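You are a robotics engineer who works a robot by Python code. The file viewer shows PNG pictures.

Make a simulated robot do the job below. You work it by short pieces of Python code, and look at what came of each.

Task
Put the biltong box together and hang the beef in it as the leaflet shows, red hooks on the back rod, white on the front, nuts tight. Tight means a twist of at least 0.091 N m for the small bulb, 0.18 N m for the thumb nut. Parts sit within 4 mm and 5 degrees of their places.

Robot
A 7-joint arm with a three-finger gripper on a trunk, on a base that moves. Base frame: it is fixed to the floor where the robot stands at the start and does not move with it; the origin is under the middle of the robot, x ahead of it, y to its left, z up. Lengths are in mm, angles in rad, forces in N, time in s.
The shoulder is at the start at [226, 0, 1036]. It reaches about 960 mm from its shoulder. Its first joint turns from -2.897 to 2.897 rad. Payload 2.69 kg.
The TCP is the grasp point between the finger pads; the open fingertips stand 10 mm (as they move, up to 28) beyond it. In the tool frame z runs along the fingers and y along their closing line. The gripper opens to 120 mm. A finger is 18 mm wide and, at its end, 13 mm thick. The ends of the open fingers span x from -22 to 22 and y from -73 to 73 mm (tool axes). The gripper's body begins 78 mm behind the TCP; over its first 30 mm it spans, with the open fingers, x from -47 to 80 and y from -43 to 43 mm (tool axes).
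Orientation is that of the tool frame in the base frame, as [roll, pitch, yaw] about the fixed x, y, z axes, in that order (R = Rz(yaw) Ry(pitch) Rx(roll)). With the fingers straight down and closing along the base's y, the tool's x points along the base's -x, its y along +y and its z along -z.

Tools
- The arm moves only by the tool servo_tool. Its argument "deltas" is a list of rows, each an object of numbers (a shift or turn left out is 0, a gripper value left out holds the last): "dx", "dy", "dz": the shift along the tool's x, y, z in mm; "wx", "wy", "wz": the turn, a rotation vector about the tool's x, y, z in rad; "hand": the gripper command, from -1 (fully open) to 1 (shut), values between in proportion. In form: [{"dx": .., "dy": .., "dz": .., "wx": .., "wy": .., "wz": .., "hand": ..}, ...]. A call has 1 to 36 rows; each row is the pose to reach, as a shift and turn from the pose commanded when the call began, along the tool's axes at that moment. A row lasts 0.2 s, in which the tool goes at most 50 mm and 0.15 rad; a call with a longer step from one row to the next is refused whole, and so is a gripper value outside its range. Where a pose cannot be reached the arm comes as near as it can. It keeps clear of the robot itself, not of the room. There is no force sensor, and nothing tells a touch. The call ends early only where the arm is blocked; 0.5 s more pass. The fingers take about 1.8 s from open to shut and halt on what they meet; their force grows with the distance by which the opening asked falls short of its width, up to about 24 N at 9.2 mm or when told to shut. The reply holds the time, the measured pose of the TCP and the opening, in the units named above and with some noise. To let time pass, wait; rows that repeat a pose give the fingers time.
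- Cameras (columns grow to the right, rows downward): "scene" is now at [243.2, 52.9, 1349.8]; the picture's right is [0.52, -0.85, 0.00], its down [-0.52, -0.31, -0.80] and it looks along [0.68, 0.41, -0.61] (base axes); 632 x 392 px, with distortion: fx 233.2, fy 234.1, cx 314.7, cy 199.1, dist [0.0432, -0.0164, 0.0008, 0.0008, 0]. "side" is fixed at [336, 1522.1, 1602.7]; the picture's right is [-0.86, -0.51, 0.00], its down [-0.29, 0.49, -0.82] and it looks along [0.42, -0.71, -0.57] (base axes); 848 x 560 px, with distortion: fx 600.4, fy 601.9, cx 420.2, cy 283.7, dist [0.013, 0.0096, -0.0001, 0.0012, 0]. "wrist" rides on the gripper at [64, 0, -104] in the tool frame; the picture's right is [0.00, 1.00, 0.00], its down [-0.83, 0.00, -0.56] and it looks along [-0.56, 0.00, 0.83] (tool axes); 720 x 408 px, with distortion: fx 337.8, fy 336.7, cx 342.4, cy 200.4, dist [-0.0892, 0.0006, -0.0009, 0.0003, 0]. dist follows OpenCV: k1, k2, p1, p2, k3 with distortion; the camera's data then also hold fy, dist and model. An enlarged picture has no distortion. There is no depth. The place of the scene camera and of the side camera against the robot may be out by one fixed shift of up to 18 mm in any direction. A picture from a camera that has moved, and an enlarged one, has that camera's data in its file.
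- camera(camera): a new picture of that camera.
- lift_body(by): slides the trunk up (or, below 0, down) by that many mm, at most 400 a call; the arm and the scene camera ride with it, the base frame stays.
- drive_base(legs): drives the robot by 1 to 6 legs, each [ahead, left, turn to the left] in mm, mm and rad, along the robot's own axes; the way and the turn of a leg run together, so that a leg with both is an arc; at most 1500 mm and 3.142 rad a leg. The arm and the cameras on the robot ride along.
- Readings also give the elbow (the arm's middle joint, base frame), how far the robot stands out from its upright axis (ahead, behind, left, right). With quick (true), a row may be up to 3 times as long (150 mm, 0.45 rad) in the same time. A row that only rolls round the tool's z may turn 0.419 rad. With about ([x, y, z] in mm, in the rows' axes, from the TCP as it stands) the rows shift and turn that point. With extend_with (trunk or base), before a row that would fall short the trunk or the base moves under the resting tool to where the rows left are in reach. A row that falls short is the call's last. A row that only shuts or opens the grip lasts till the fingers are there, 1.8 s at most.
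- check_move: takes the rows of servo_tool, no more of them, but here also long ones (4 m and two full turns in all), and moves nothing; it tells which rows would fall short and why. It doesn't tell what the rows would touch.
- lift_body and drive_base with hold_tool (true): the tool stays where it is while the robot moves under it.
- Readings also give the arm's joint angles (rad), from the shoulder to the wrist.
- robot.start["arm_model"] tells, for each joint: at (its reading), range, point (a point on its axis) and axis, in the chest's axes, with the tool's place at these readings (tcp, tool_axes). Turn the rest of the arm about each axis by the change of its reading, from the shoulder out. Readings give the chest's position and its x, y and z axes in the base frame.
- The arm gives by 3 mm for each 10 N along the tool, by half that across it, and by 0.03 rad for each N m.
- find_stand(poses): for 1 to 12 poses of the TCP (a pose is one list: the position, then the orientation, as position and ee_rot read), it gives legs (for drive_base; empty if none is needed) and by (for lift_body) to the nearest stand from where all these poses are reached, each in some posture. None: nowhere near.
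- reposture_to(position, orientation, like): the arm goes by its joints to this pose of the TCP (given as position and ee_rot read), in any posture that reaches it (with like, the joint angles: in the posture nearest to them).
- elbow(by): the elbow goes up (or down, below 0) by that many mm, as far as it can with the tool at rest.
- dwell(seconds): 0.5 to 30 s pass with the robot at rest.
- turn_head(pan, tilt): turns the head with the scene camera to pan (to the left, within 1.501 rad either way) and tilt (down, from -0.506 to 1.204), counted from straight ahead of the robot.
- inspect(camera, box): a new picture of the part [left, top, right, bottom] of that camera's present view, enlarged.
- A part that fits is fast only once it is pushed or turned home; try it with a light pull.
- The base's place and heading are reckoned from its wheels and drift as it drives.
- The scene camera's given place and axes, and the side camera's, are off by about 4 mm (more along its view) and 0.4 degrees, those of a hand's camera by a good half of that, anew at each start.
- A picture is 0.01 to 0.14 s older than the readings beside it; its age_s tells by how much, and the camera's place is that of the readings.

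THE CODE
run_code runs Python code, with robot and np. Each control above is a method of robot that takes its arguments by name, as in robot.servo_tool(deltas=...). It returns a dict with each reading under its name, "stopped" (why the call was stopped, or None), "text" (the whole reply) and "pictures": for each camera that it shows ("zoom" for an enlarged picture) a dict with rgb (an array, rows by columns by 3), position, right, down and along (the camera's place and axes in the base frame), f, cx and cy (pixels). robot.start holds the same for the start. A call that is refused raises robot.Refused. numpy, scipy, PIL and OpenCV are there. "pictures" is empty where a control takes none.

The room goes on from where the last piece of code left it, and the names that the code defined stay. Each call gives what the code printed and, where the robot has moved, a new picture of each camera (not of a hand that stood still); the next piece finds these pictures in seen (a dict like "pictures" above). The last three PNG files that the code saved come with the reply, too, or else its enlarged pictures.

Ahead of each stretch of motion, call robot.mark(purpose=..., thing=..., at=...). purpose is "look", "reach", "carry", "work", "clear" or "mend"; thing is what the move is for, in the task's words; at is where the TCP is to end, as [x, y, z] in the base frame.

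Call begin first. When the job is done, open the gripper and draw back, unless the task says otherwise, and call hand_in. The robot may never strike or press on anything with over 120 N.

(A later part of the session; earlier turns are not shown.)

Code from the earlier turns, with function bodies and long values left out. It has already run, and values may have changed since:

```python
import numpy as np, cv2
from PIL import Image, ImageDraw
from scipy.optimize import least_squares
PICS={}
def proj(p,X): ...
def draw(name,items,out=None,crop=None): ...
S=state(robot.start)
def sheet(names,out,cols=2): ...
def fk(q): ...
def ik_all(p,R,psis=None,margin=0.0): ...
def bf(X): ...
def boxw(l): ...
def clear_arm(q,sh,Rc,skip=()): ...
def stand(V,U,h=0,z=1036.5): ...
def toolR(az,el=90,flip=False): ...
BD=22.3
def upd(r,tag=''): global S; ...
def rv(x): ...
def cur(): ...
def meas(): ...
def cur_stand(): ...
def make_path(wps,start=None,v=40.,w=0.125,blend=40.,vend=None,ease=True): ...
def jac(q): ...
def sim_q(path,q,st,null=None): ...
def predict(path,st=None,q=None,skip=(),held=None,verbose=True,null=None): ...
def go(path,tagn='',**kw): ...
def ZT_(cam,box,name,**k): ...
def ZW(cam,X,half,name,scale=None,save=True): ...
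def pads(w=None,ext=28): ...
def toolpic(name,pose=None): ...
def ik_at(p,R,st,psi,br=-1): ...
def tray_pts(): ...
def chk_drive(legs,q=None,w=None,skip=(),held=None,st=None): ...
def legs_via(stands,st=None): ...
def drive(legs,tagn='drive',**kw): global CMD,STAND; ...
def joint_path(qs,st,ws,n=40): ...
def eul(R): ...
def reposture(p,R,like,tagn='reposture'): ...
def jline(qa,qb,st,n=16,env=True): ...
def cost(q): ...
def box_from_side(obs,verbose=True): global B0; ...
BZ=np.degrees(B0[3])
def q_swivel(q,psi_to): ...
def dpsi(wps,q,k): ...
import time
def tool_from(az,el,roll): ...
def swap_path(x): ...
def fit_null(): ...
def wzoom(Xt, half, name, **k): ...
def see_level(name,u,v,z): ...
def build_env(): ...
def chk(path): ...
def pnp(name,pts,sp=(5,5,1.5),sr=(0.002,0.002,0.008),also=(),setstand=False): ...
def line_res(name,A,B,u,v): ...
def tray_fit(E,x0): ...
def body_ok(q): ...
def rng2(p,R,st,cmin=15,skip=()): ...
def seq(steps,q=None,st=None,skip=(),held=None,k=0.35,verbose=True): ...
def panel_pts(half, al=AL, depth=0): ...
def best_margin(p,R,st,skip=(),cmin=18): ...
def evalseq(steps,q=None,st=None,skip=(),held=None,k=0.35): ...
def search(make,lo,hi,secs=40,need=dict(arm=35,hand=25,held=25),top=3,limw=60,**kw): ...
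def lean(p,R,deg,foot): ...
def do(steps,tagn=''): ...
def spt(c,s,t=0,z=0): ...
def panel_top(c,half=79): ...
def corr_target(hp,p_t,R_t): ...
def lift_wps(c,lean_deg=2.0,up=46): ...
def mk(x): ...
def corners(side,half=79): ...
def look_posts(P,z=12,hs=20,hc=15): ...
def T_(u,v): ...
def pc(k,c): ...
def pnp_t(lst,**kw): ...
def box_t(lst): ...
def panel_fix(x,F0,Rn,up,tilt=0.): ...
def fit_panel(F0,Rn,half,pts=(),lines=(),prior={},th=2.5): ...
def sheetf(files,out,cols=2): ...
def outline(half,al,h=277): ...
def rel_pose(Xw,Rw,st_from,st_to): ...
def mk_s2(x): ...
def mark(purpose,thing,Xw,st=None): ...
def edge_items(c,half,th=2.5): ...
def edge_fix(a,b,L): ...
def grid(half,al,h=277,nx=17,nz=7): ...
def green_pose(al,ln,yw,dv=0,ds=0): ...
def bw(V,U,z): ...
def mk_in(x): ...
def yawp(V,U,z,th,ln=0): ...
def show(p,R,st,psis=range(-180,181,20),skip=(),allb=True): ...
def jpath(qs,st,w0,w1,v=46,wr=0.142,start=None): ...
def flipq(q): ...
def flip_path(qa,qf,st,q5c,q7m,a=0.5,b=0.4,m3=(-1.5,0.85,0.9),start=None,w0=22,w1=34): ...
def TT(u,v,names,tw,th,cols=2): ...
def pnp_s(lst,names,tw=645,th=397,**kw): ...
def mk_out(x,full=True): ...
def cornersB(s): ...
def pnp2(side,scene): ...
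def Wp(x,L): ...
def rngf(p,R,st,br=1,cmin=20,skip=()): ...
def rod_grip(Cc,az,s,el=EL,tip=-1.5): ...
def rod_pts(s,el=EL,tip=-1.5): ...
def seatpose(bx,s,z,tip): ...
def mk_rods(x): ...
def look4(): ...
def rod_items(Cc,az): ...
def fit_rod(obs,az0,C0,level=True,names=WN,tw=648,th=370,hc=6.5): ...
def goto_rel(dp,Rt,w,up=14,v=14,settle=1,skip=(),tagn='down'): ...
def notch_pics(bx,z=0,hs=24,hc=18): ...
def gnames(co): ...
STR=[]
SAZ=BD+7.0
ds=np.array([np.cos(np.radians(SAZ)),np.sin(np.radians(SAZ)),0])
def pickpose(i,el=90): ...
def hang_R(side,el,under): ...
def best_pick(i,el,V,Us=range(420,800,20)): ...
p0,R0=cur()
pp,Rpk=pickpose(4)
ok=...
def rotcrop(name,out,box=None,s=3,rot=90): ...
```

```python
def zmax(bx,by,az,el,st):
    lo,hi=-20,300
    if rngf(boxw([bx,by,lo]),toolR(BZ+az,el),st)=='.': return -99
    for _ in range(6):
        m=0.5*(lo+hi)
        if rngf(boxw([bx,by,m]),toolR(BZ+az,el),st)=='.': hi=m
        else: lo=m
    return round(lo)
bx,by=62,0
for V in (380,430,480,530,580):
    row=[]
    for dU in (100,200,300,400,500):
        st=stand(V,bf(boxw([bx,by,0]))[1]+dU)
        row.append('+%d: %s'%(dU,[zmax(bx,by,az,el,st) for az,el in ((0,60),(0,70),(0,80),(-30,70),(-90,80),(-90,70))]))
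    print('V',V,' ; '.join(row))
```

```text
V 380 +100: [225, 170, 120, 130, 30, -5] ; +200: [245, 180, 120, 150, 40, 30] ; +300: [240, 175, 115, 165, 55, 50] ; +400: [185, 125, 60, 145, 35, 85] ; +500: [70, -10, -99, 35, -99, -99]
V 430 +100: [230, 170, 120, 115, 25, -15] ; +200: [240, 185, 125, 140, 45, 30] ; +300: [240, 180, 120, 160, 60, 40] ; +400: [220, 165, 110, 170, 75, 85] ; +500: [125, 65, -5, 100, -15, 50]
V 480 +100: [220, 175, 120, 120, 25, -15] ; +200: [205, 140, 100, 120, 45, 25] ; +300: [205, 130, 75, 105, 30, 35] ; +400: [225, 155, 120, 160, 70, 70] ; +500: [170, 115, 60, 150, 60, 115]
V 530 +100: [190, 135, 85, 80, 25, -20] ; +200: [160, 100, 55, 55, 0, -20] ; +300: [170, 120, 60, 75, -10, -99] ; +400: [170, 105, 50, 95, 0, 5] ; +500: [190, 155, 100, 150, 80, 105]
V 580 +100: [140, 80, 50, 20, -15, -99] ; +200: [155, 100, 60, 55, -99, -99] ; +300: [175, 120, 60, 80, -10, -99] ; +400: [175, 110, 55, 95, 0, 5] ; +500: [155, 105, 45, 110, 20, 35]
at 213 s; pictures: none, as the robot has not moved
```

```python
XP,ZP,SP=6.5,23.0,17.5
def pickpose(i,el=90):
    R=toolR(SAZ,el); return STR[i]-SP*ds-R@[XP,0,ZP],R
def psi_of(q,st):
    E,W,p,R,_,_=fk(q); c=[x for x in ik_all(p,R,np.radians(np.arange(-180,1,1.0)),-0.2) if x[1][5]*q[5]>0 and x[1][1]>0]
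    return np.degrees(min(c,key=lambda x:np.abs(x[1]-q).sum())[0])
def swivel(q,st,psi,skip=(),verbose=True):
    "raise the elbow toward psi as far as the joints allow"
    E,W,p,R,_,_=fk(q); a0=psi_of(q,st); qq=q; cl=(1e9,''); a_=a0
    for a1 in np.arange(a0,psi+0.01,1.0):
        c=[x for x in ik_all(p,R,[np.radians(a1)],0.02) if x[1][5]*q[5]>0 and x[1][1]>0]
        if not c: break
        qq=min(c,key=lambda x:np.abs(x[1]-qq).sum())[1]; a_=a1; cl=min(cl,clear_arm(qq,*st,skip))
    dz=fk(qq)[0][2]-E[2]
    if verbose: print('  elbow: psi %.0f -> %.0f  dz %.0f clr %.0f %s'%(a0,a_,dz,*cl),qq.round(2))
    return qq,dz
def seq2(steps,q=None,st=None,k=0.1):
    q=S['q'] if q is None else q; st=st or cur_stand(); held=None; skip=()
    for s in steps:
        if s[0]=='h': held,skip=s[1],s[2]
        elif s[0]=='e': q,dz=swivel(q,st,s[1],skip)
        else: q,st=seq([s],q=q,st=st,skip=skip,held=held,k=k)
    return q,st
pp,Rpk=pickpose(4)
for hov in (70,100):
    print('hover',hov)
    q_,st_=seq2([('d',[(615,590)]),('m',[(bw(1030,640,1160),toolR(BD+45,84),32),(pp+bw(-50,15,hov+110),Rpk,32),(pp+[0,0,hov],Rpk,32)]),('e',-35),('m',[(pp,Rpk,32)],dict(v=20))])
```

```text
hover 70
  drive: arm 65 upper/studFL @4 | hand 122 finger/leaf5 @9  | base 30 end shoulder [615. 590.] 0.0
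Traceback (most recent call last):
  File "code198", line 27, in <module>
    q_,st_=seq2([('d',[(615,590)]),('m',[(bw(1030,640,1160),toolR(BD+45,84),32),(pp+bw(-50,15,hov+110),Rpk,32),(pp+[0,0,hov],Rpk,32)]),('e',-35),('m',[(pp,Rpk,32)],dict(v=20))])
           ~~~~^^^^^^^^^^^^^^^^^^^^^^^^^^^^^^^^^^^^^^^^^^^^^^^^^^^^^^^^^^^^^^^^^^^^^^^^^^^^^^^^^^^^^^^^^^^^^^^^^^^^^^^^^^^^^^^^^^^^^^^^^^^^^^^^^^^^^^^^^^^^^^^^^^^^^^^^^^^^^^^^^^
  File "code198", line 22, in seq2
    else: q,st=seq([s],q=q,st=st,skip=skip,held=held,k=k)
               ~~~^^^^^^^^^^^^^^^^^^^^^^^^^^^^^^^^^^^^^^^
  File "code89", line 12, in seq
    q=predict(path,st,q,skip=skip,held=held,null=dict(k=k,pw=5,wts=np.ones(7)),verbose=verbose)
TypeError: psi_of() missing 1 required positional argument: 'st'
at 213 s; pictures: none, as the robot has not moved
```

```python
def psi_of(q):
    E,W=fk(q)[:2]; n=W/np.linalg.norm(W); up=np.array([0,0,1.])-n*n[2]; up/=np.linalg.norm(up); left=np.cross(up,n); e=E-n*(E@n)
    return np.arctan2(e@left,e@up)
E_,W_,p_,R_,_,_=fk(S['q']); E_=143.3
for x in ik_all(p_,R_,np.radians([-120,-85,-50]),-0.5)[:8]: print(round(np.degrees(x[0])),round(np.degrees(psi_of(x[1])),2))
def swivel(q,st,psi,skip=(),verbose=True):
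    "raise the elbow toward psi as far as the joints allow"
    E,W,p,R,_,_=fk(q); a0=np.degrees(psi_of(q)); qq=q; cl=(1e9,''); a_=a0
    for a1 in np.arange(a0,psi+0.01,1.5):
        c=[x for x in ik_all(p,R,[np.radians(a1)],0.02) if x[1][5]*q[5]>0 and x[1][1]>0]
        if not c: break
        qq=min(c,key=lambda x:np.abs(x[1]-qq).sum())[1]; a_=a1; cl=min(cl,clear_arm(qq,*st,skip))
    dz=fk(qq)[0][2]-E[2]
    if verbose: print('  elbow: psi %.0f -> %.0f  dz %.0f clr %.0f %s'%(a0,a_,dz,*cl),qq.round(2))
    return qq,dz
for hov in (70,100):
    print('hover',hov)
    q_,st_=seq2([('d',[(615,590)]),('m',[(bw(1030,640,1160),toolR(BD+45,84),32),(pp+bw(-50,15,hov+110),Rpk,32),(pp+[0,0,hov],Rpk,32)]),('e',-35),('m',[(pp,Rpk,32)],dict(v=20))])
```

```text
-120 -120.0
-120 -120.0
-85 -85.0
-85 -85.0
-50 -50.0
-50 -50.0
hover 70
  drive: arm 65 upper/studFL @4 | hand 122 finger/leaf5 @9  | base 30 end shoulder [615. 590.] 0.0
  rows 17 arm 3 elbow/leaf5 @16 | hand 52 hand/wallB @16  | lim 0.10 j6 @5  psi [-87, -89, -89, -87, -85, -83, -83, -83, -83] -83 q [ 0.7   1.75 -1.6   1.25 -1.4   1.6   0.43]
  elbow: psi -83 -> -41  dz 114 clr 3 elbow/leaf5 [ 0.54  2.14 -2.26  1.25 -0.76  1.23  0.22]
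  rows 5 arm 52 fore/leaf5 @4 | hand 5 finger/bench @4  | lim 0.05 j2 @0  psi [-43, -45, -46, -48, -50] -50 q [ 0.59  1.98 -2.16  1.28 -0.96  1.19  0.32]
hover 100
  drive: arm 65 upper/studFL @4 | hand 122 finger/leaf5 @9  | base 30 end shoulder [615. 590.] 0.0
  rows 16 arm 13 elbow/leaf5 @15 | hand 52 hand/wallB @15  | lim 0.10 j6 @5  psi [-87, -89, -89, -87, -85, -83, -83, -83] -83 q [ 0.69  1.79 -1.57  1.22 -1.37  1.64  0.41]
  elbow: psi -83 -> -45  dz 101 clr 13 elbow/leaf5 [ 0.58  2.14 -2.16  1.22 -0.81  1.31  0.24]
  rows 7 arm 39 fore/leaf5 @6 | hand 5 finger/bench @6  | lim 0.05 j2 @0  psi [-47, -49, -50, -52, -53, -55, -56] -56 q [ 0.62  1.92 -2.06  1.28 -1.06  1.24  0.35]
at 213 s; pictures: none, as the robot has not moved
```

```python
def q_at(p,R,st,psi,br=1):
    c=[x for x in ik_all(st[1].T@(p-st[0]),st[1].T@R,[np.radians(psi)],0.0) if x[1][5]*br>0 and x[1][1]>0]
    return c[0][1] if c else None
def scan_pick(i,el,Vs,Us,hovs,psi0=-85):
    pp,Rk=pickpose(i,el); res=[]
    for V in Vs:
        for U in Us:
            st=stand(V,U)
            for hov in hovs:
                q=q_at(pp+[0,0,hov],Rk,st,psi0)
                if q is None: continue
                c0=clear_arm(q,*st,()); q2,dz=swivel(q,st,-30,verbose=False)
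                o=sim_q(make_path([(pp,Rk,32)],start=(pp+[0,0,hov],Rk),v=30),q2,st,dict(k=0.1,pw=5,wts=np.ones(7)))
                if max(x[1] for x in o)>0.5: continue
                c1=clear_arm(o[-1][0],*st,()); res.append((round(min(c0[0],c1[0])),V,U,hov,round(c0[0]),c0[1],round(c1[0]),c1[1],round(np.degrees(psi_of(o[-1][0]))),round(dz)))
    res.sort(reverse=True); return res
t0=time.time()
for i in (4,7,1,0):
    for r_ in scan_pick(i,90,(560,590,625),(420,500,580,660,740),(90,120,150,180))[:4]: print(i,r_)
print(time.time()-t0)
```

```text
4 (34, 625, 740, 120, 34, 'elbow/leaf5', 34, 'fore/leaf5', -54, 96)
4 (32, 590, 740, 150, 41, 'elbow/leaf5', 32, 'fore/leaf5', -45, 79)
4 (32, 590, 740, 120, 32, 'fore/leaf5', 35, 'fore/leaf5', -44, 88)
4 (31, 560, 580, 150, 33, 'elbow/leaf5', 31, 'fore/leaf5', -45, 77)
7 (33, 560, 740, 120, 33, 'fore/leaf5', 37, 'fore/leaf5', -48, 95)
7 (29, 560, 740, 150, 43, 'elbow/leaf5', 29, 'fore/leaf5', -52, 82)
7 (29, 560, 660, 150, 32, 'elbow/leaf5', 29, 'fore/leaf5', -52, 82)
7 (27, 590, 740, 120, 27, 'elbow/leaf5', 33, 'fore/leaf5', -56, 97)
1 (25, 625, 660, 180, 33, 'elbow/leaf5', 25, 'fore/leaf5', -47, 56)
1 (25, 625, 660, 150, 25, 'elbow/leaf5', 27, 'fore/leaf5', -45, 68)
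1 (22, 590, 580, 150, 26, 'elbow/leaf5', 22, 'fore/leaf5', -45, 58)
1 (20, 590, 580, 180, 33, 'elbow/leaf5', 20, 'fore/leaf5', -47, 43)
0 (9, 625, 580, 180, 21, 'elbow/postBL', 9, 'elbow/panelL', -47, 64)
0 (6, 625, 580, 150, 6, 'elbow/panelL', 12, 'elbow/panelL', -45, 75)
0 (0, 590, 580, 120, 3, 'elbow/leaf5', 0, 'fore/leaf5', -46, 22)
0 (0, 590, 580, 90, 0, 'elbow/leaf5', 3, 'fore/leaf5', -43, 39)
7.027862310409546
at 213 s; pictures: none, as the robot has not moved
```

```python
def elbow_up(psi=-30,extra=0):
    q2,dz=swivel(S['q'],cur_stand(),psi)
    r=robot.elbow(by=float(dz+extra)); upd(r,'elbow'); 
    if r.get('stopped'): print(r['text'][:300])
    print('   arm clearance',clear_arm(S['q'],*cur_stand(),())); return r
pp,Rpk=pickpose(4)
steps=[('h',None,()),('d',[(566,590)]),('m',[(bw(1020,650,1165),toolR(BD+45,84),32),(pp+bw(-50,15,250),Rpk,32),(pp+[0,0,148],Rpk,32)])]
seq2(steps+[('e',-30),('m',[(pp,Rpk,32)],dict(v=20))])
ok=do(steps,'over')
if ok: elbow_up()
```

```text
drive: arm 71 upper/studFL @5 | hand 156 finger/leaf5 @9  | base 79 end shoulder [566. 590.] 0.0
  rows 16 arm 36 elbow/leaf5 @15 | hand 52 hand/wallB @15  | lim 0.09 j6 @5  psi [-87, -89, -89, -87, -85, -84, -83, -84] -84 q [ 0.49  1.83 -1.58  0.83 -1.37  1.74  0.23]
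  elbow: psi -84 -> -33  dz 80 clr 36 elbow/leaf5 [ 0.33  2.14 -2.47  0.83 -0.56  1.45  0.03]
  rows 9 arm 29 fore/leaf5 @8 | hand 5 finger/bench @8  | lim 0.04 j2 @0  psi [-35, -37, -39, -41, -43, -45, -46, -48, -49] -49 q [ 0.45  1.89 -2.21  0.97 -0.92  1.28  0.19]
  drive: arm 71 upper/studFL @5 | hand 156 finger/leaf5 @9  | base 79 end shoulder [566. 590.] 0.0
drive t=213.9 stop=None p=[ 453.1 1022.8 1169.8] w=29.8 q=[ 0.69  2.07 -0.77  1.96 -0.76  1.8   0.18] psi=-85 base=[87.9, 668.3, 0.392] chestz=1038
   shoulder [ 565.01  589.88 1037.7 ] heading 0.0
  rows 16 arm 36 elbow/leaf5 @15 | hand 52 hand/wallB @15  | lim 0.09 j2 @6  psi [-88, -90, -89, -87, -85, -84, -83, -83] -83 q [ 0.49  1.83 -1.59  0.82 -1.37  1.74  0.22]
over t=217.6 stop=None p=[934.  968.6 963.2] w=32.3 q=[ 0.49  1.83 -1.58  0.82 -1.37  1.74  0.22] psi=-83 base=[88.2, 668.5, 0.392] chestz=1038
    joints allow a turn about the tool's z of [2.793, -3.142]
   err [-0.73 -1.22  2.2 ] [2.01 5.75 2.84]
  elbow: psi -83 -> -32  dz 79 clr 37 elbow/leaf5 [ 0.32  2.14 -2.47  0.82 -0.55  1.46  0.02]
elbow t=219.2 stop=None p=[934.4 968.7 962.4] w=32.3 q=[ 0.37  2.11 -2.34  0.82 -0.67  1.49  0.07] psi=-39 base=[88.2, 668.5, 0.392] chestz=1038
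   arm clearance (np.float64(101.00472860869746), 'wrist/wallB')
at 219 s; pictures: scene, wrist, side
```

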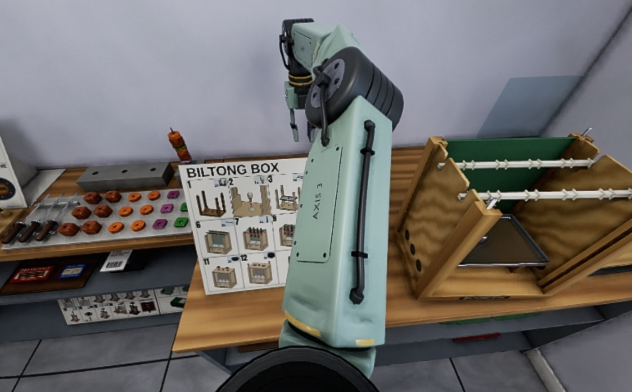

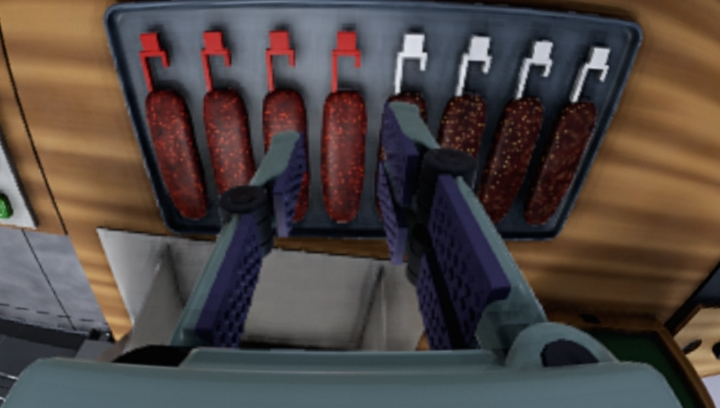

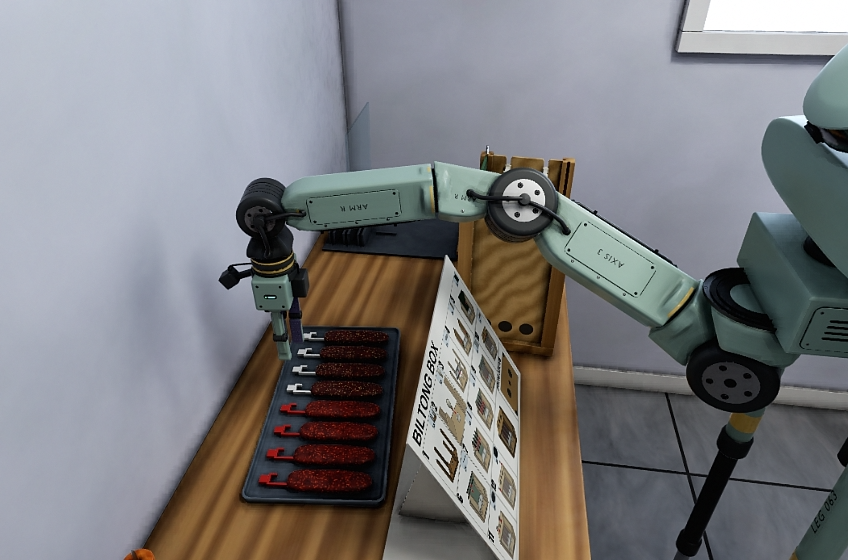

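```python
ZW('wrist',STR[4]-30*ds,60,'W0',scale=1.6)
ZW('wrist',STR[4]-115*ds,110,'W1',scale=1.6)
```

```text
at 219 s; pictures: W0.png, W1.png
```

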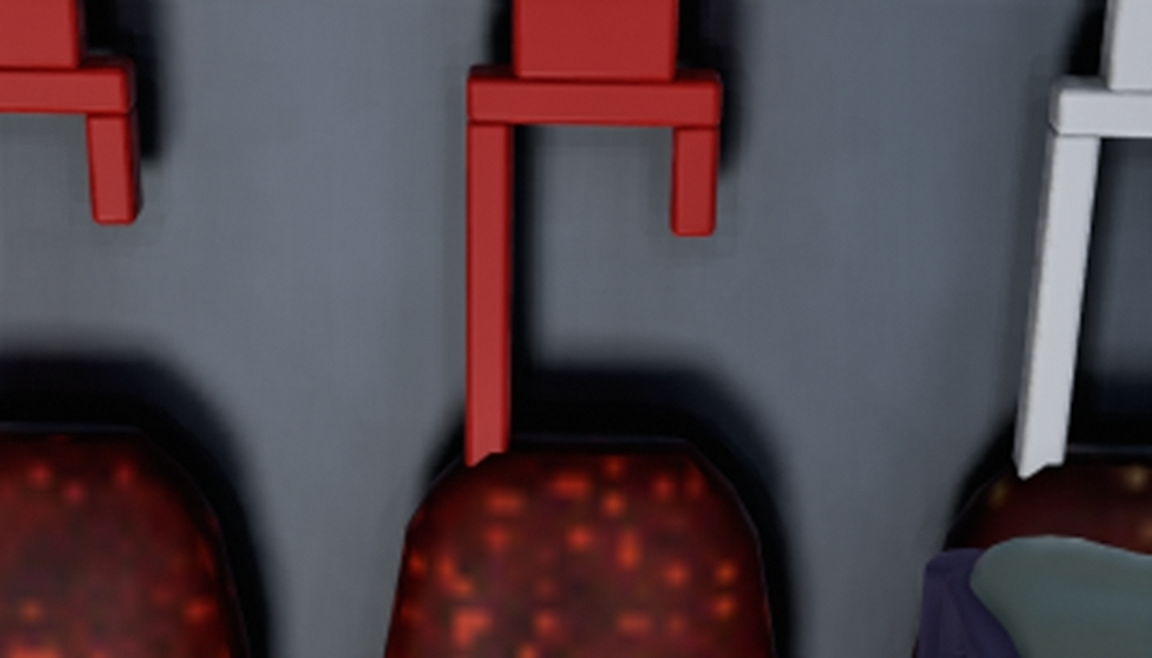

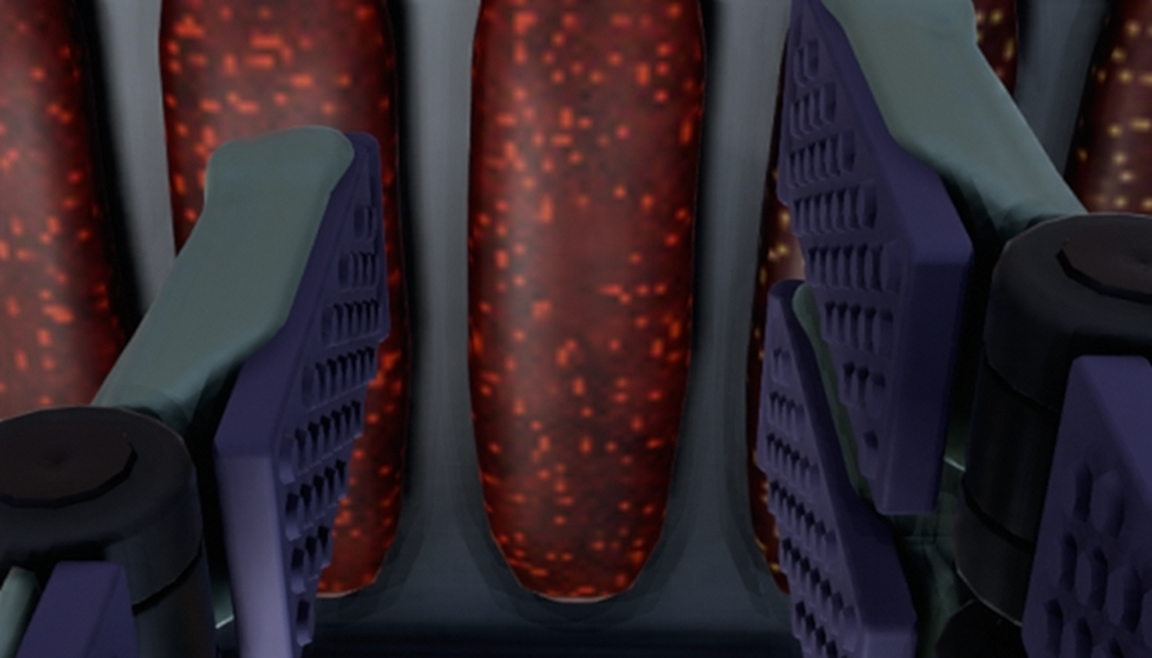

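```python
nl=np.cross([0,0,1],ds)
def sl(n,u,v,z):
    X=see_level(n,u,v,z); return np.array([X@ds,X@nl]).round(1)
for nm,u,v in (('bar TL',468,80),('bar TR',721,85),('slot L',514,124),('slot R',674,127),('leg out',714,236),('leg in',671,235),('shank out',466,465),('shank in',507,450),('tab L',516,76),('tab R',676,79)): print(nm,sl('W0',u,v,792.7))
for nm,u,v in (('meat top',600,437),('shoulder R',688,440),('R2',752,520),('L2',408,523),('L3',386,650),('R3',773,650)): print(nm,sl('W0',u,v,790))
for v,(ul,ur) in ((60,(473,705)),(200,(469,698)),(380,(472,687)),(520,(491,662))): print(sl('W1',ul,v,790),sl('W1',ur,v,790))
print('end',sl('W1',578,602,790))
X=STR[4]-meas()[0]; print('model tab',X@ds,X@nl,X[2])
ZW('side',cur()[0]+[0,0,-15],30,'A0',scale=1.2,save=False); draw('A0',pads(),out='t2')
```

```text
bar TL [17.   9.1]
bar TR [ 16.8 -12.7]
slot L [13.5  5.1]
slot R [13.4 -8.7]
leg out [  4.4 -12.5]
leg in [ 4.5 -8.7]
shank out [-15.8   9.6]
shank in [-14.4   5.8]
tab L [17.3  4.9]
tab R [17.2 -8.8]
meat top [-13.9  -2.8]
shoulder R [-14.1 -10.9]
R2 [-21.5 -17.2]
L2 [-22.1  15.2]
L3 [-34.4  17.5]
R3 [-34.  -19.7]
[-38.4  17.9] [-38.1 -20.3]
[-63.5  19.2] [-63.1 -20.4]
[-99.5  19.6] [-99.1 -20. ]
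[-131.1   16.7] [-130.7  -16.5]
end [-151.    -0.4]
model tab 24.843088952884727 0.8100865837341779 -172.39999999999998
at 219 s; pictures: t2.png
```

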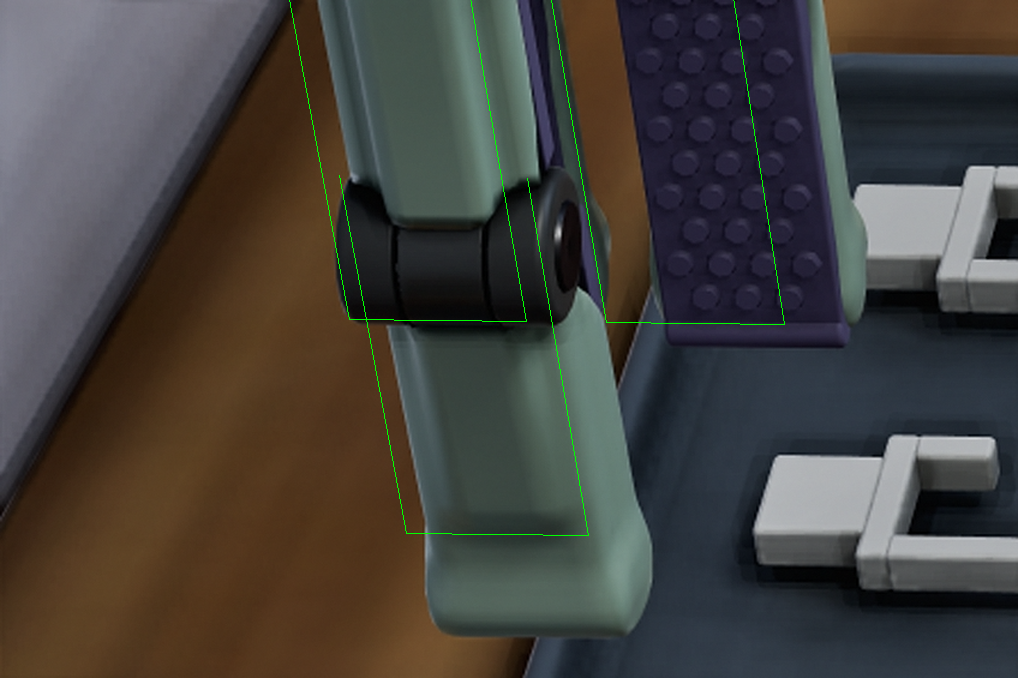

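```python
SP=17.0
Rk=toolR(SAZ-0.4); X=13.0*ds-1.8*nl+[0,0,790-meas()[0][2]]
dp=X-Rk@[XP,0,ZP]+[0,0,4]
goto_rel(dp,Rk,32,up=40,v=26,skip=('bench',),settle=0)
def hook_pics(i,out='t1'):
    wzoom(np.array([0,0,22.]),80,'W0',scale=0.9,save=False); ZW('side',meas()[0]+meas()[1]@[0,0,20],24,'A0',scale=0.76,save=False); sheet(['W0','A0'],out)
wzoom(np.array([0,0,22.]),80,'W0',scale=1.6); ZW('side',meas()[0]+meas()[1]@[-6,0,20],24,'A0',scale=1.2)
print(clear_arm(S['q'],*cur_stand(),()))
```

```text
rows 8 arm -10 fore/leaf5 @7 | hand 45 hand/wallB @7  | lim 0.11 j2 @0  psi [-47, -52, -57, -61, -64, -67, -69, -71] -71 q [ 0.5   1.73 -1.86  0.92 -1.27  1.44  0.26]
down t=221.4 stop=None p=[940.1 972.  817.9] w=32.3 q=[ 0.46  1.84 -2.09  0.92 -1.03  1.35  0.21] psi=-57 base=[88.2, 668.5, 0.392] chestz=1038
    joints allow a turn about the tool's z of [2.793, -3.142]
   err [-1.15  0.5   2.3 ] [1.8  3.76 3.72]
(np.float64(15.329459739472114), 'fore/leaf5')
at 221 s; pictures: scene, wrist, side, W0.png, A0.png
```

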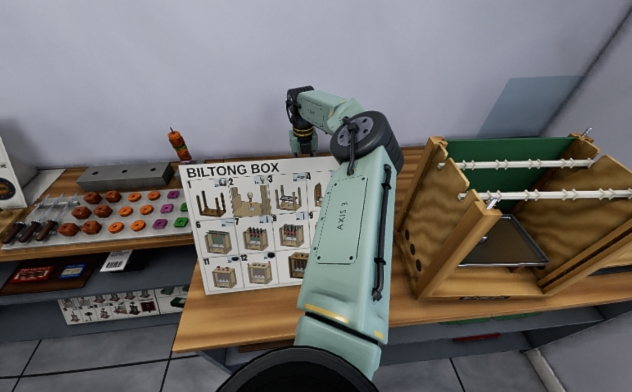

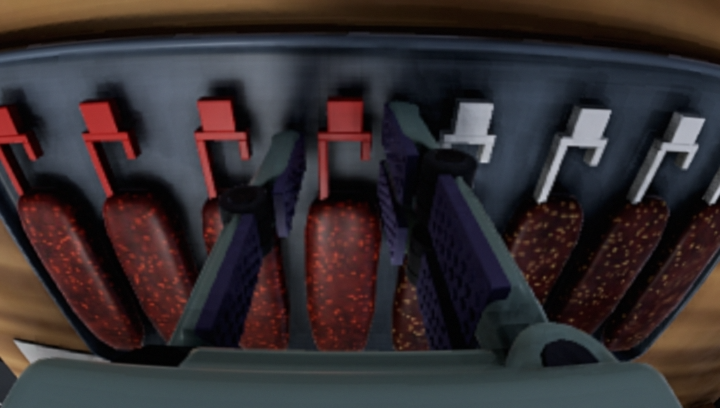

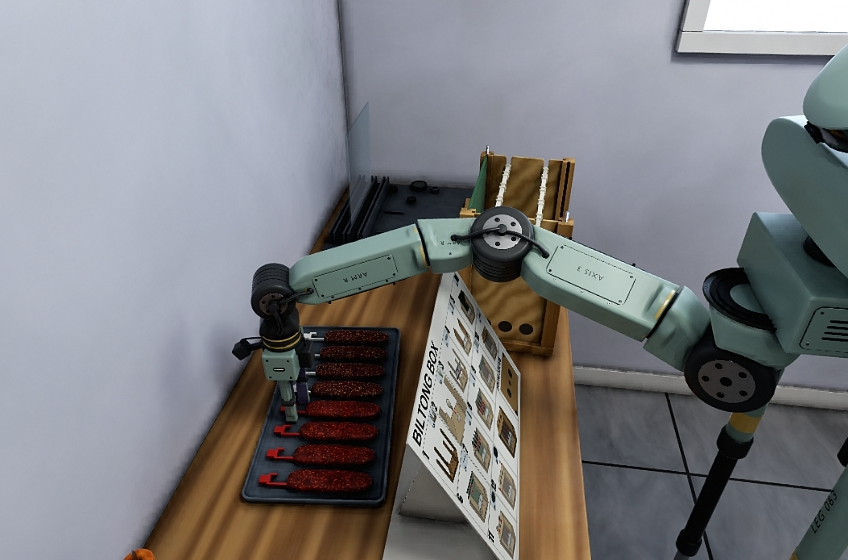

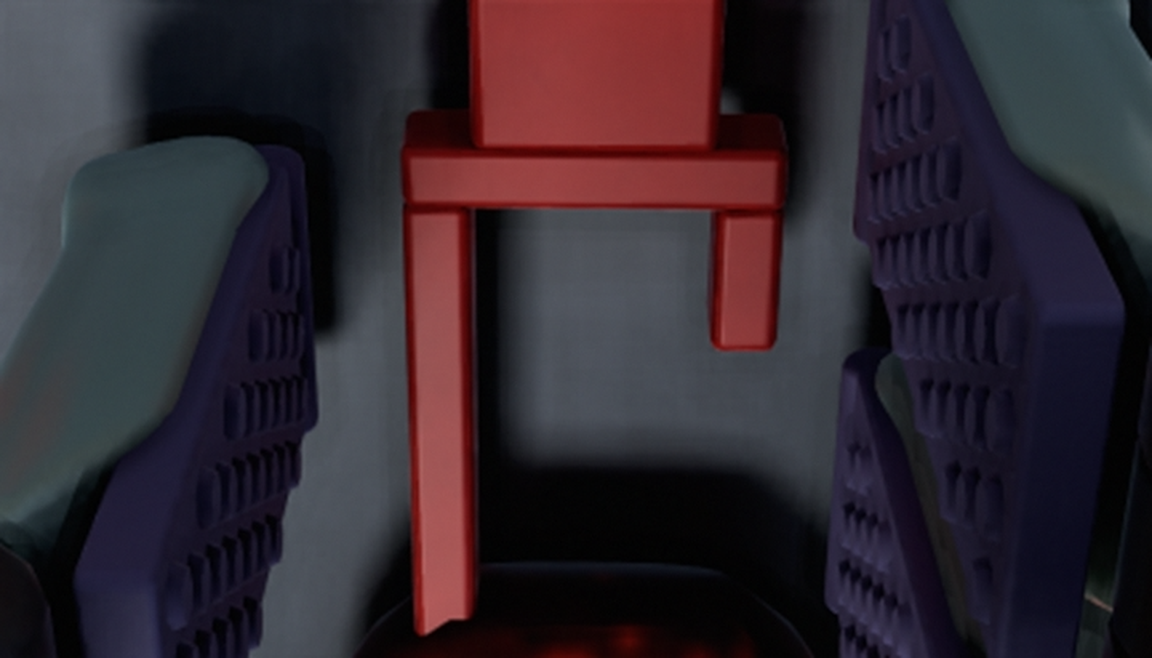

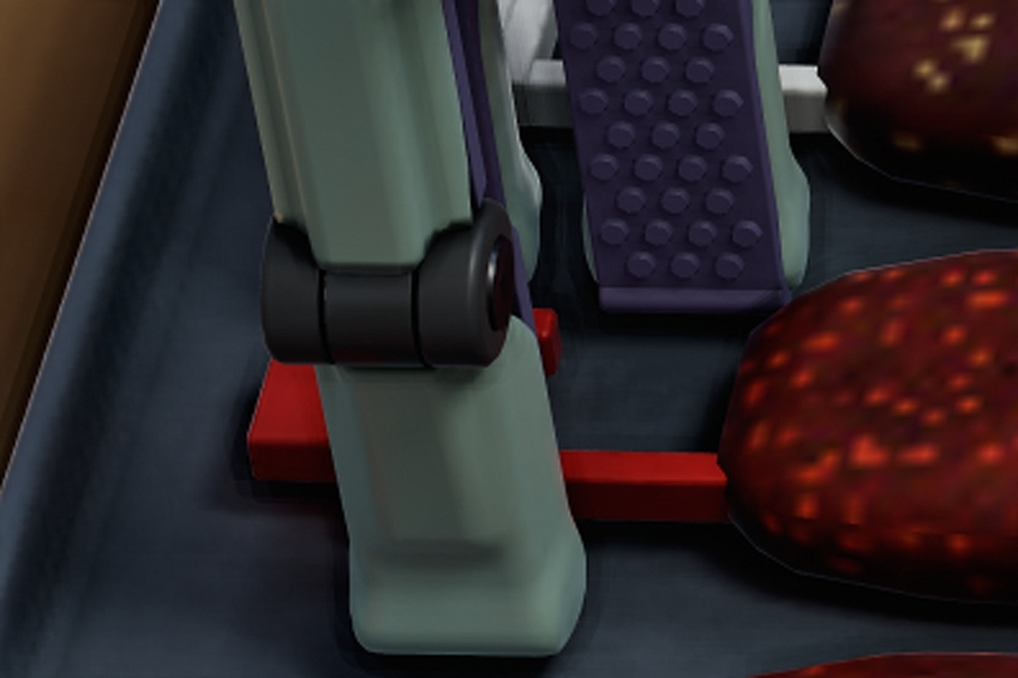

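```python
HW=10.9; HT=2.75
# strip frame: s down the strip from the tab's top, y toward the leg, t toward the face that lies up in the tray
def strip_pts(Tp,Ts,L):
    "Tp: point s=0 in the tool frame; Ts: columns (s,y,t) axes in the tool frame"
    return Tp+Ts@np.array(L,float)
def fit_hook(pts,name='W0',phi=0.0,sphi=0.004,verbose=True):
    R0_=np.array([[-1,0,0],[0,1,0],[0,0,-1.]]).T
    def pose(x): Ts=rv([0,x[4],0])@rv([0,0,x[3]])@R0_@rv([x[5],0,0]); return x[:3]-Ts@[SP,0,0],Ts
    def res(x):
        Tp,Ts=pose(x); return np.r_[np.concatenate([proj(toolpic(name),Tp+Ts@L)[0]-(u,v) for L,u,v in pts])/1.5,(x[4]-phi)/sphi,x[5]/0.005]
    f=least_squares(res,[XP,0,ZP,0,phi,0],x_scale=[1,1,1,.01,.01,.01])
    if verbose: print('pivot in tool',f.x[:3].round(2),'yaw %.1f phi %.1f'%tuple(np.degrees(f.x[3:5])),'res',np.abs(f.fun*1.5).max().round(1))
    return f.x,pose(f.x)
xh,(Tp,Ts)=fit_hook([((13,-HW,HT),404,150),((13,HW,HT),788,153),((16.6,-6.95,HT),472,209),((16.6,6.95,HT),716,211),((25.5,HW,HT),775,350),((25.5,6.95,HT),713,349),((45.7,-HW,HT),415,633)])
hp=meas(); Wd=lambda X: hp[0]+hp[1]@np.array(X,float)
print('B tip',proj('A0',Wd([-4,16.1,28.5]))[0],'obs 600,311 | tab near top',proj('A0',Wd(Tp+Ts@[0,-6.9,HT]))[0],'obs 248,438 | shank top near',proj('A0',Wd(Tp+Ts@[44,-HW,HT]))[0],'obs ~725,485')
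```

```text
pivot in tool [ 6.87  0.81 26.05] yaw 0.3 phi -0.1 res 3.3
B tip [533.46 285.37] obs 600,311 | tab near top [185.25 410.62] obs 248,438 | shank top near [639.44 452.76] obs ~725,485
at 221 s; pictures: none, as the robot has not moved
```

```python
p,R=cur(); p1=p+R@[0.4,0.8,3.0]
go([(p1,R,32),(p1,R,32),(p1,R,20.0),(p1,R,20.0)],'pinch')
def arc_rows(P0,R,a0,a1,w,L=158.,step=7.0,d=None):
    d=ds if d is None else d; n=int(np.ceil(abs(a1-a0)/step)); out=[]
    for a_ in np.radians(np.linspace(a0,a1,n+1)[1:]): out.append((P0+L*((np.cos(a_)-1)*d+np.sin(a_)*np.array([0,0,1.])),R,w))
    return out
P0_=p1.copy()
wzoom(np.array([0,0,22.]),80,'W0',scale=0.9,save=False); ZW('side',meas()[0]+meas()[1]@[-6,0,20],24,'A0',scale=0.76,save=False); sheet(['W0','A0'],'t1')
```

```text
pinch t=222.8 stop=None p=[941.3 970.4 814.6] w=22.3 q=[ 0.47  1.84 -2.09  0.93 -1.03  1.33  0.21] psi=-57 base=[88.2, 668.5, 0.392] chestz=1038
    joints allow a turn about the tool's z of [2.793, -3.142]
   err [-0.7 -0.6  2. ] [ 2.82 -2.54  1.73]
t1 tile 648 429
at 223 s; pictures: scene, wrist, side, t1.png
```

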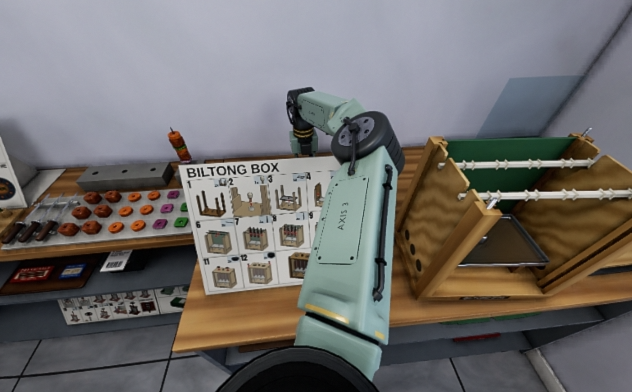

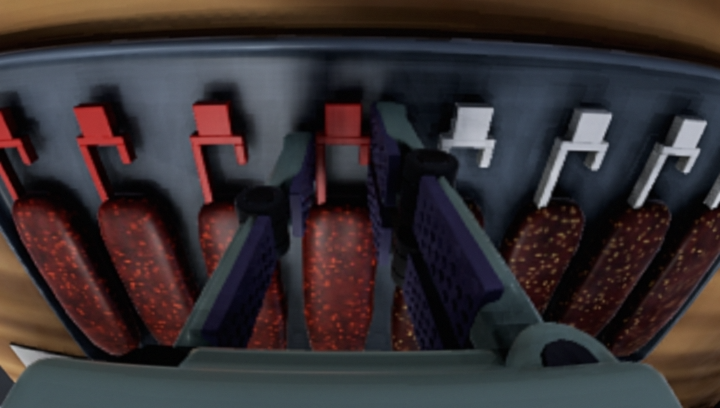

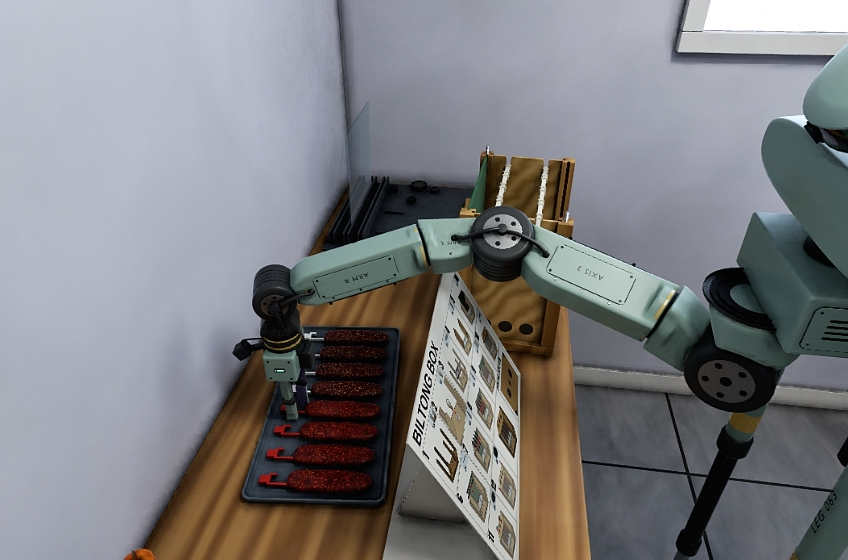

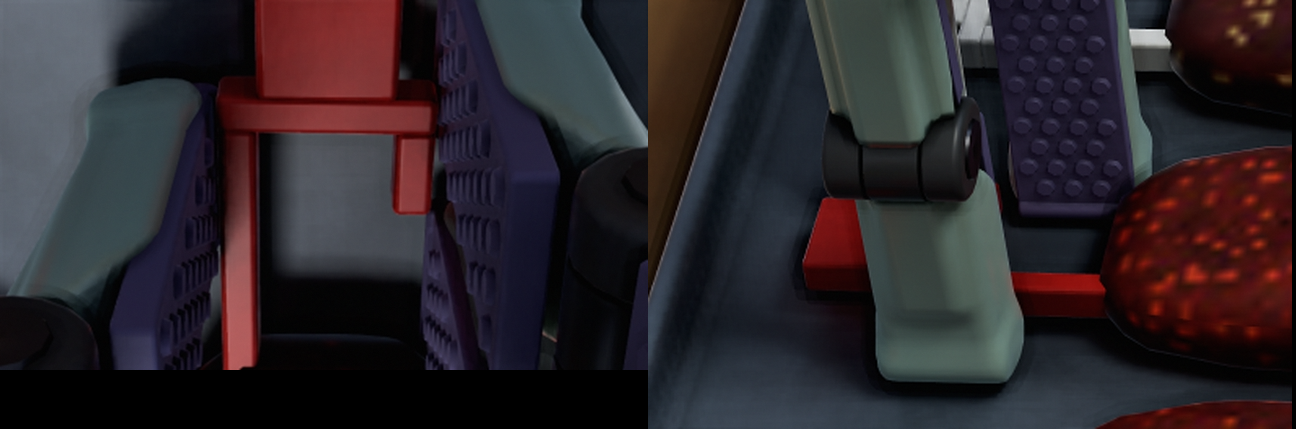

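```python
mark('carry','beef strip with red hook',boxw([40,-90,0]))
path=arc_rows(P0_,R,0,42,20.0,step=6)
predict(path,null=dict(k=0.1,pw=5,wts=np.ones(7)))
if chk(path): go(path,'arc')
def strip_pics(hs=75):
    hp=meas(); wzoom(np.array([2,0,24.]),80,'W0',scale=0.9,save=False); ZW('side',hp[0]+hp[1]@[-6,0,25],24,'A0',scale=0.76,save=False)
    ZW('side',hp[0]+hp[1]@[-30,0,80],hs,'A1',scale=0.76,save=False); sheet(['W0','A0','A1'],'t1')
strip_pics()
```

```text
rows 7 arm 21 fore/leaf5 @0 | hand 21 finger/bench @0  | lim 0.19 j2 @6  psi [-58, -59, -60, -60, -61, -62, -62] -62 q [ 0.62  1.98 -1.9   1.12 -1.07  1.48  0.3 ]
arc t=224.7 stop=None p=[906.6 950.6 922.4] w=21.8 q=[ 0.62  1.98 -1.89  1.13 -1.06  1.48  0.3 ] psi=-62 base=[88.2, 668.5, 0.392] chestz=1038
    joints allow a turn about the tool's z of [2.793, -3.316]
   err [-0.1  -0.37  4.08] [ 1.84 -0.8   0.72]
t1 tile 648 429
at 225 s; pictures: scene, wrist, side, t1.png
```

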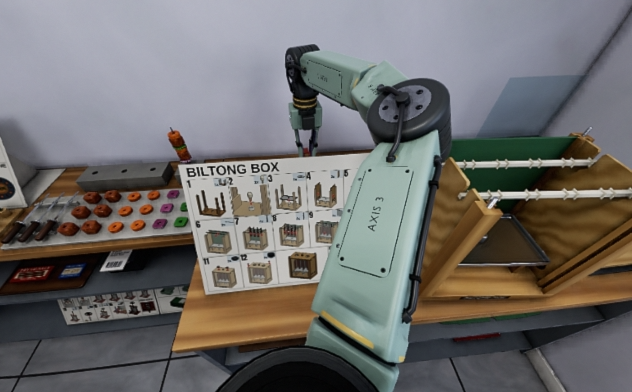

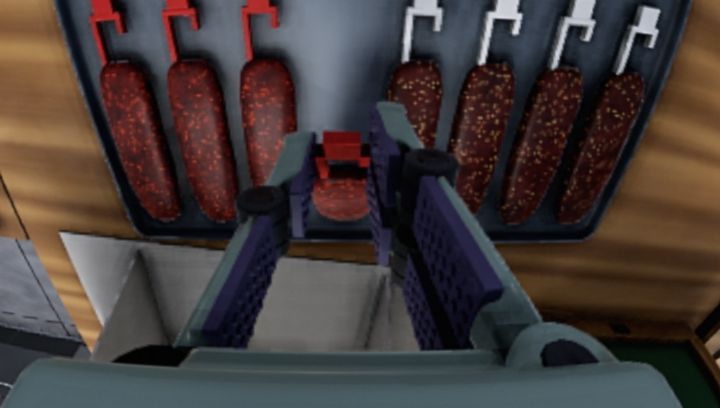

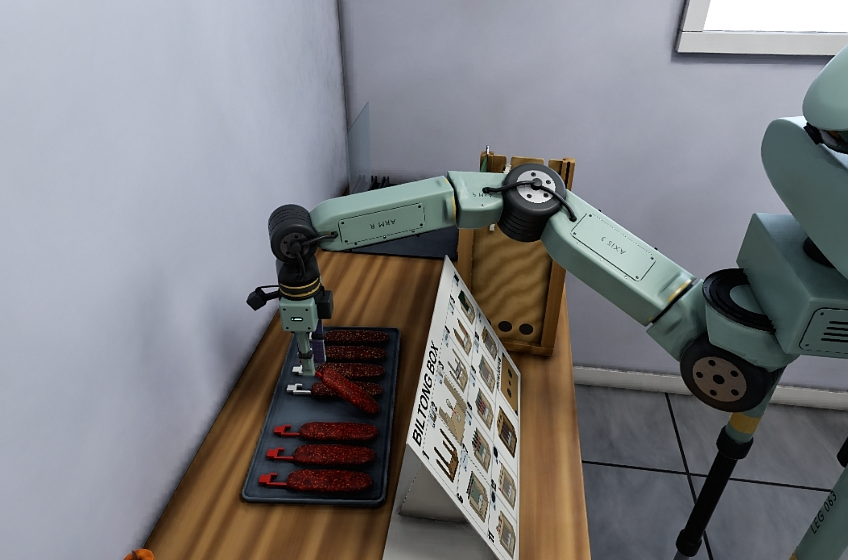

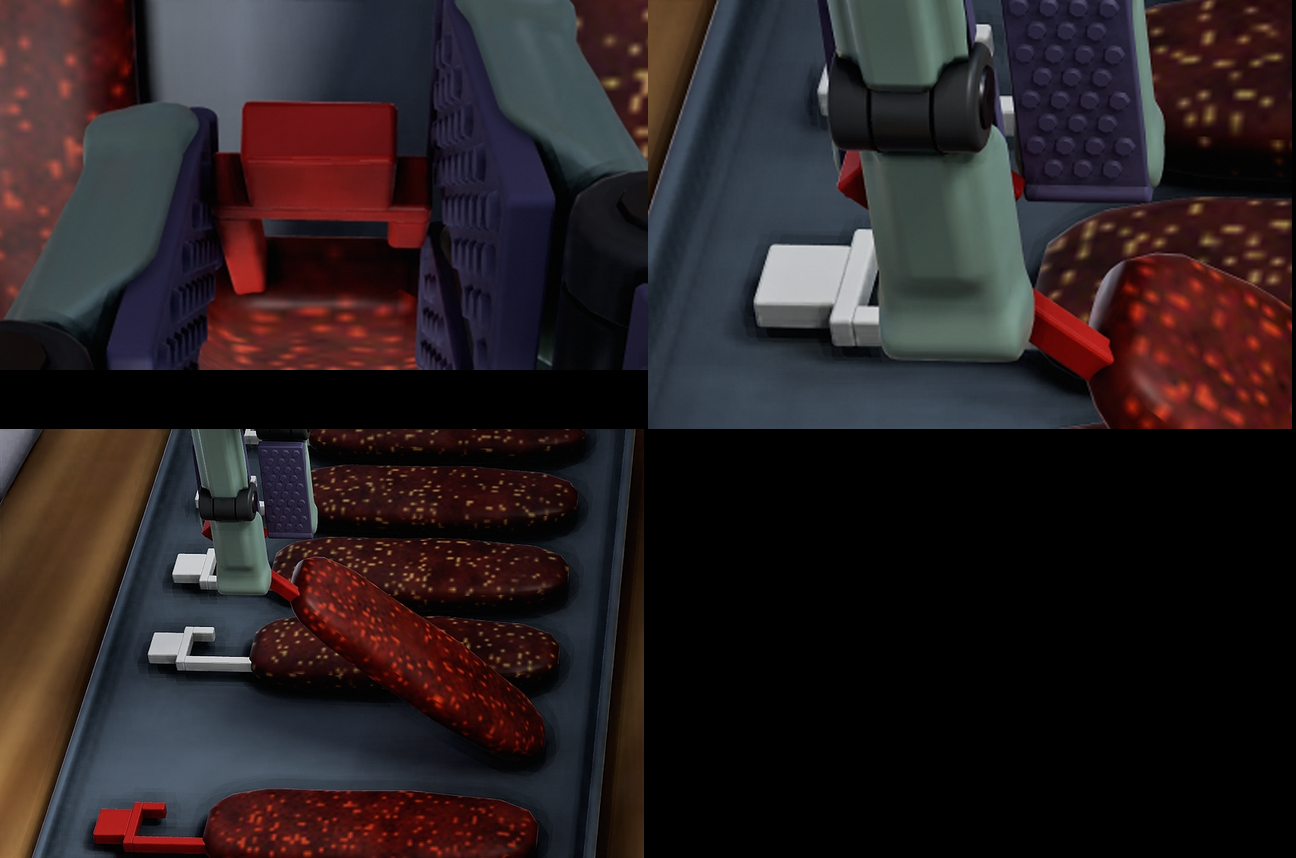

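```python
xh,(Tp,Ts)=fit_hook([((0,-6.9,-HT),244,101),((0,6.9,-HT),397,103),((0,-6.9,HT),242,160),((0,6.9,HT),396,162),((13,-HW,HT),217,208),((13,HW,HT),431,209),((25.5,6.95,HT),389,247),((45.7,-HW,HT),235,293)],phi=0.7,sphi=1)
def strip_items(Tp,Ts,hp=None,off=np.zeros(3)):
    hp=hp or meas(); Wd=lambda L: hp[0]+off+hp[1]@(Tp+Ts@np.array(L,float)); it=[]
    for t in (-HT,HT):
        it.append(([Wd((s,y,t)) for s,y in ((45,-HW),(13,-HW),(13,-6.9),(0,-6.9),(0,6.9),(13,6.9),(13,HW),(25.5,HW),(25.5,6.95),(16.6,6.95),(16.6,-6.95),(44,-6.95))],'lime'))
    it.append(([Wd((s,y,0)) for s,y in ((44,0),(44,9),(52,16),(65,19),(110,19.8),(160,16.6),(175,11),(181,5),(181,-5),(175,-11),(160,-16.6),(110,-19.8),(65,-19),(52,-16),(44,-9),(44,0))],'cyan'))
    return it
draw('A1',strip_items(Tp,Ts)+pads(),out='t2')
```

```text
pivot in tool [ 2.12  0.06 21.68] yaw -0.9 phi 44.4 res 4.5
at 225 s; pictures: t2.png
```

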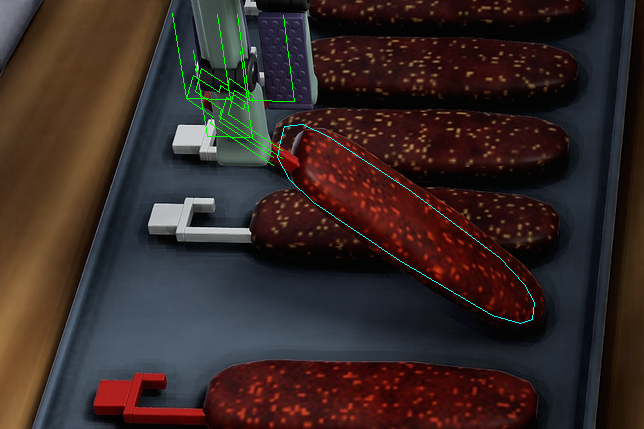

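```python
wzoom(np.array([2,0,22.]),58,'W0',scale=1.7,save=False)
im=Image.fromarray(np.clip(PICS['W0']['rgb'].astype(float)**0.7*255**0.3*1.15,0,255).astype(np.uint8)).resize((1224,694),Image.LANCZOS); im.save('t1.png')
draw('W0',strip_items(Tp,Ts)[:2]+pads(ext=28.5),out='t2')
hp=meas(); ZW('scene',hp[0]+hp[1]@[0,0,20],14,'B0',scale=1.6)
```

```text
at 225 s; pictures: t1.png, t2.png, B0.png
```

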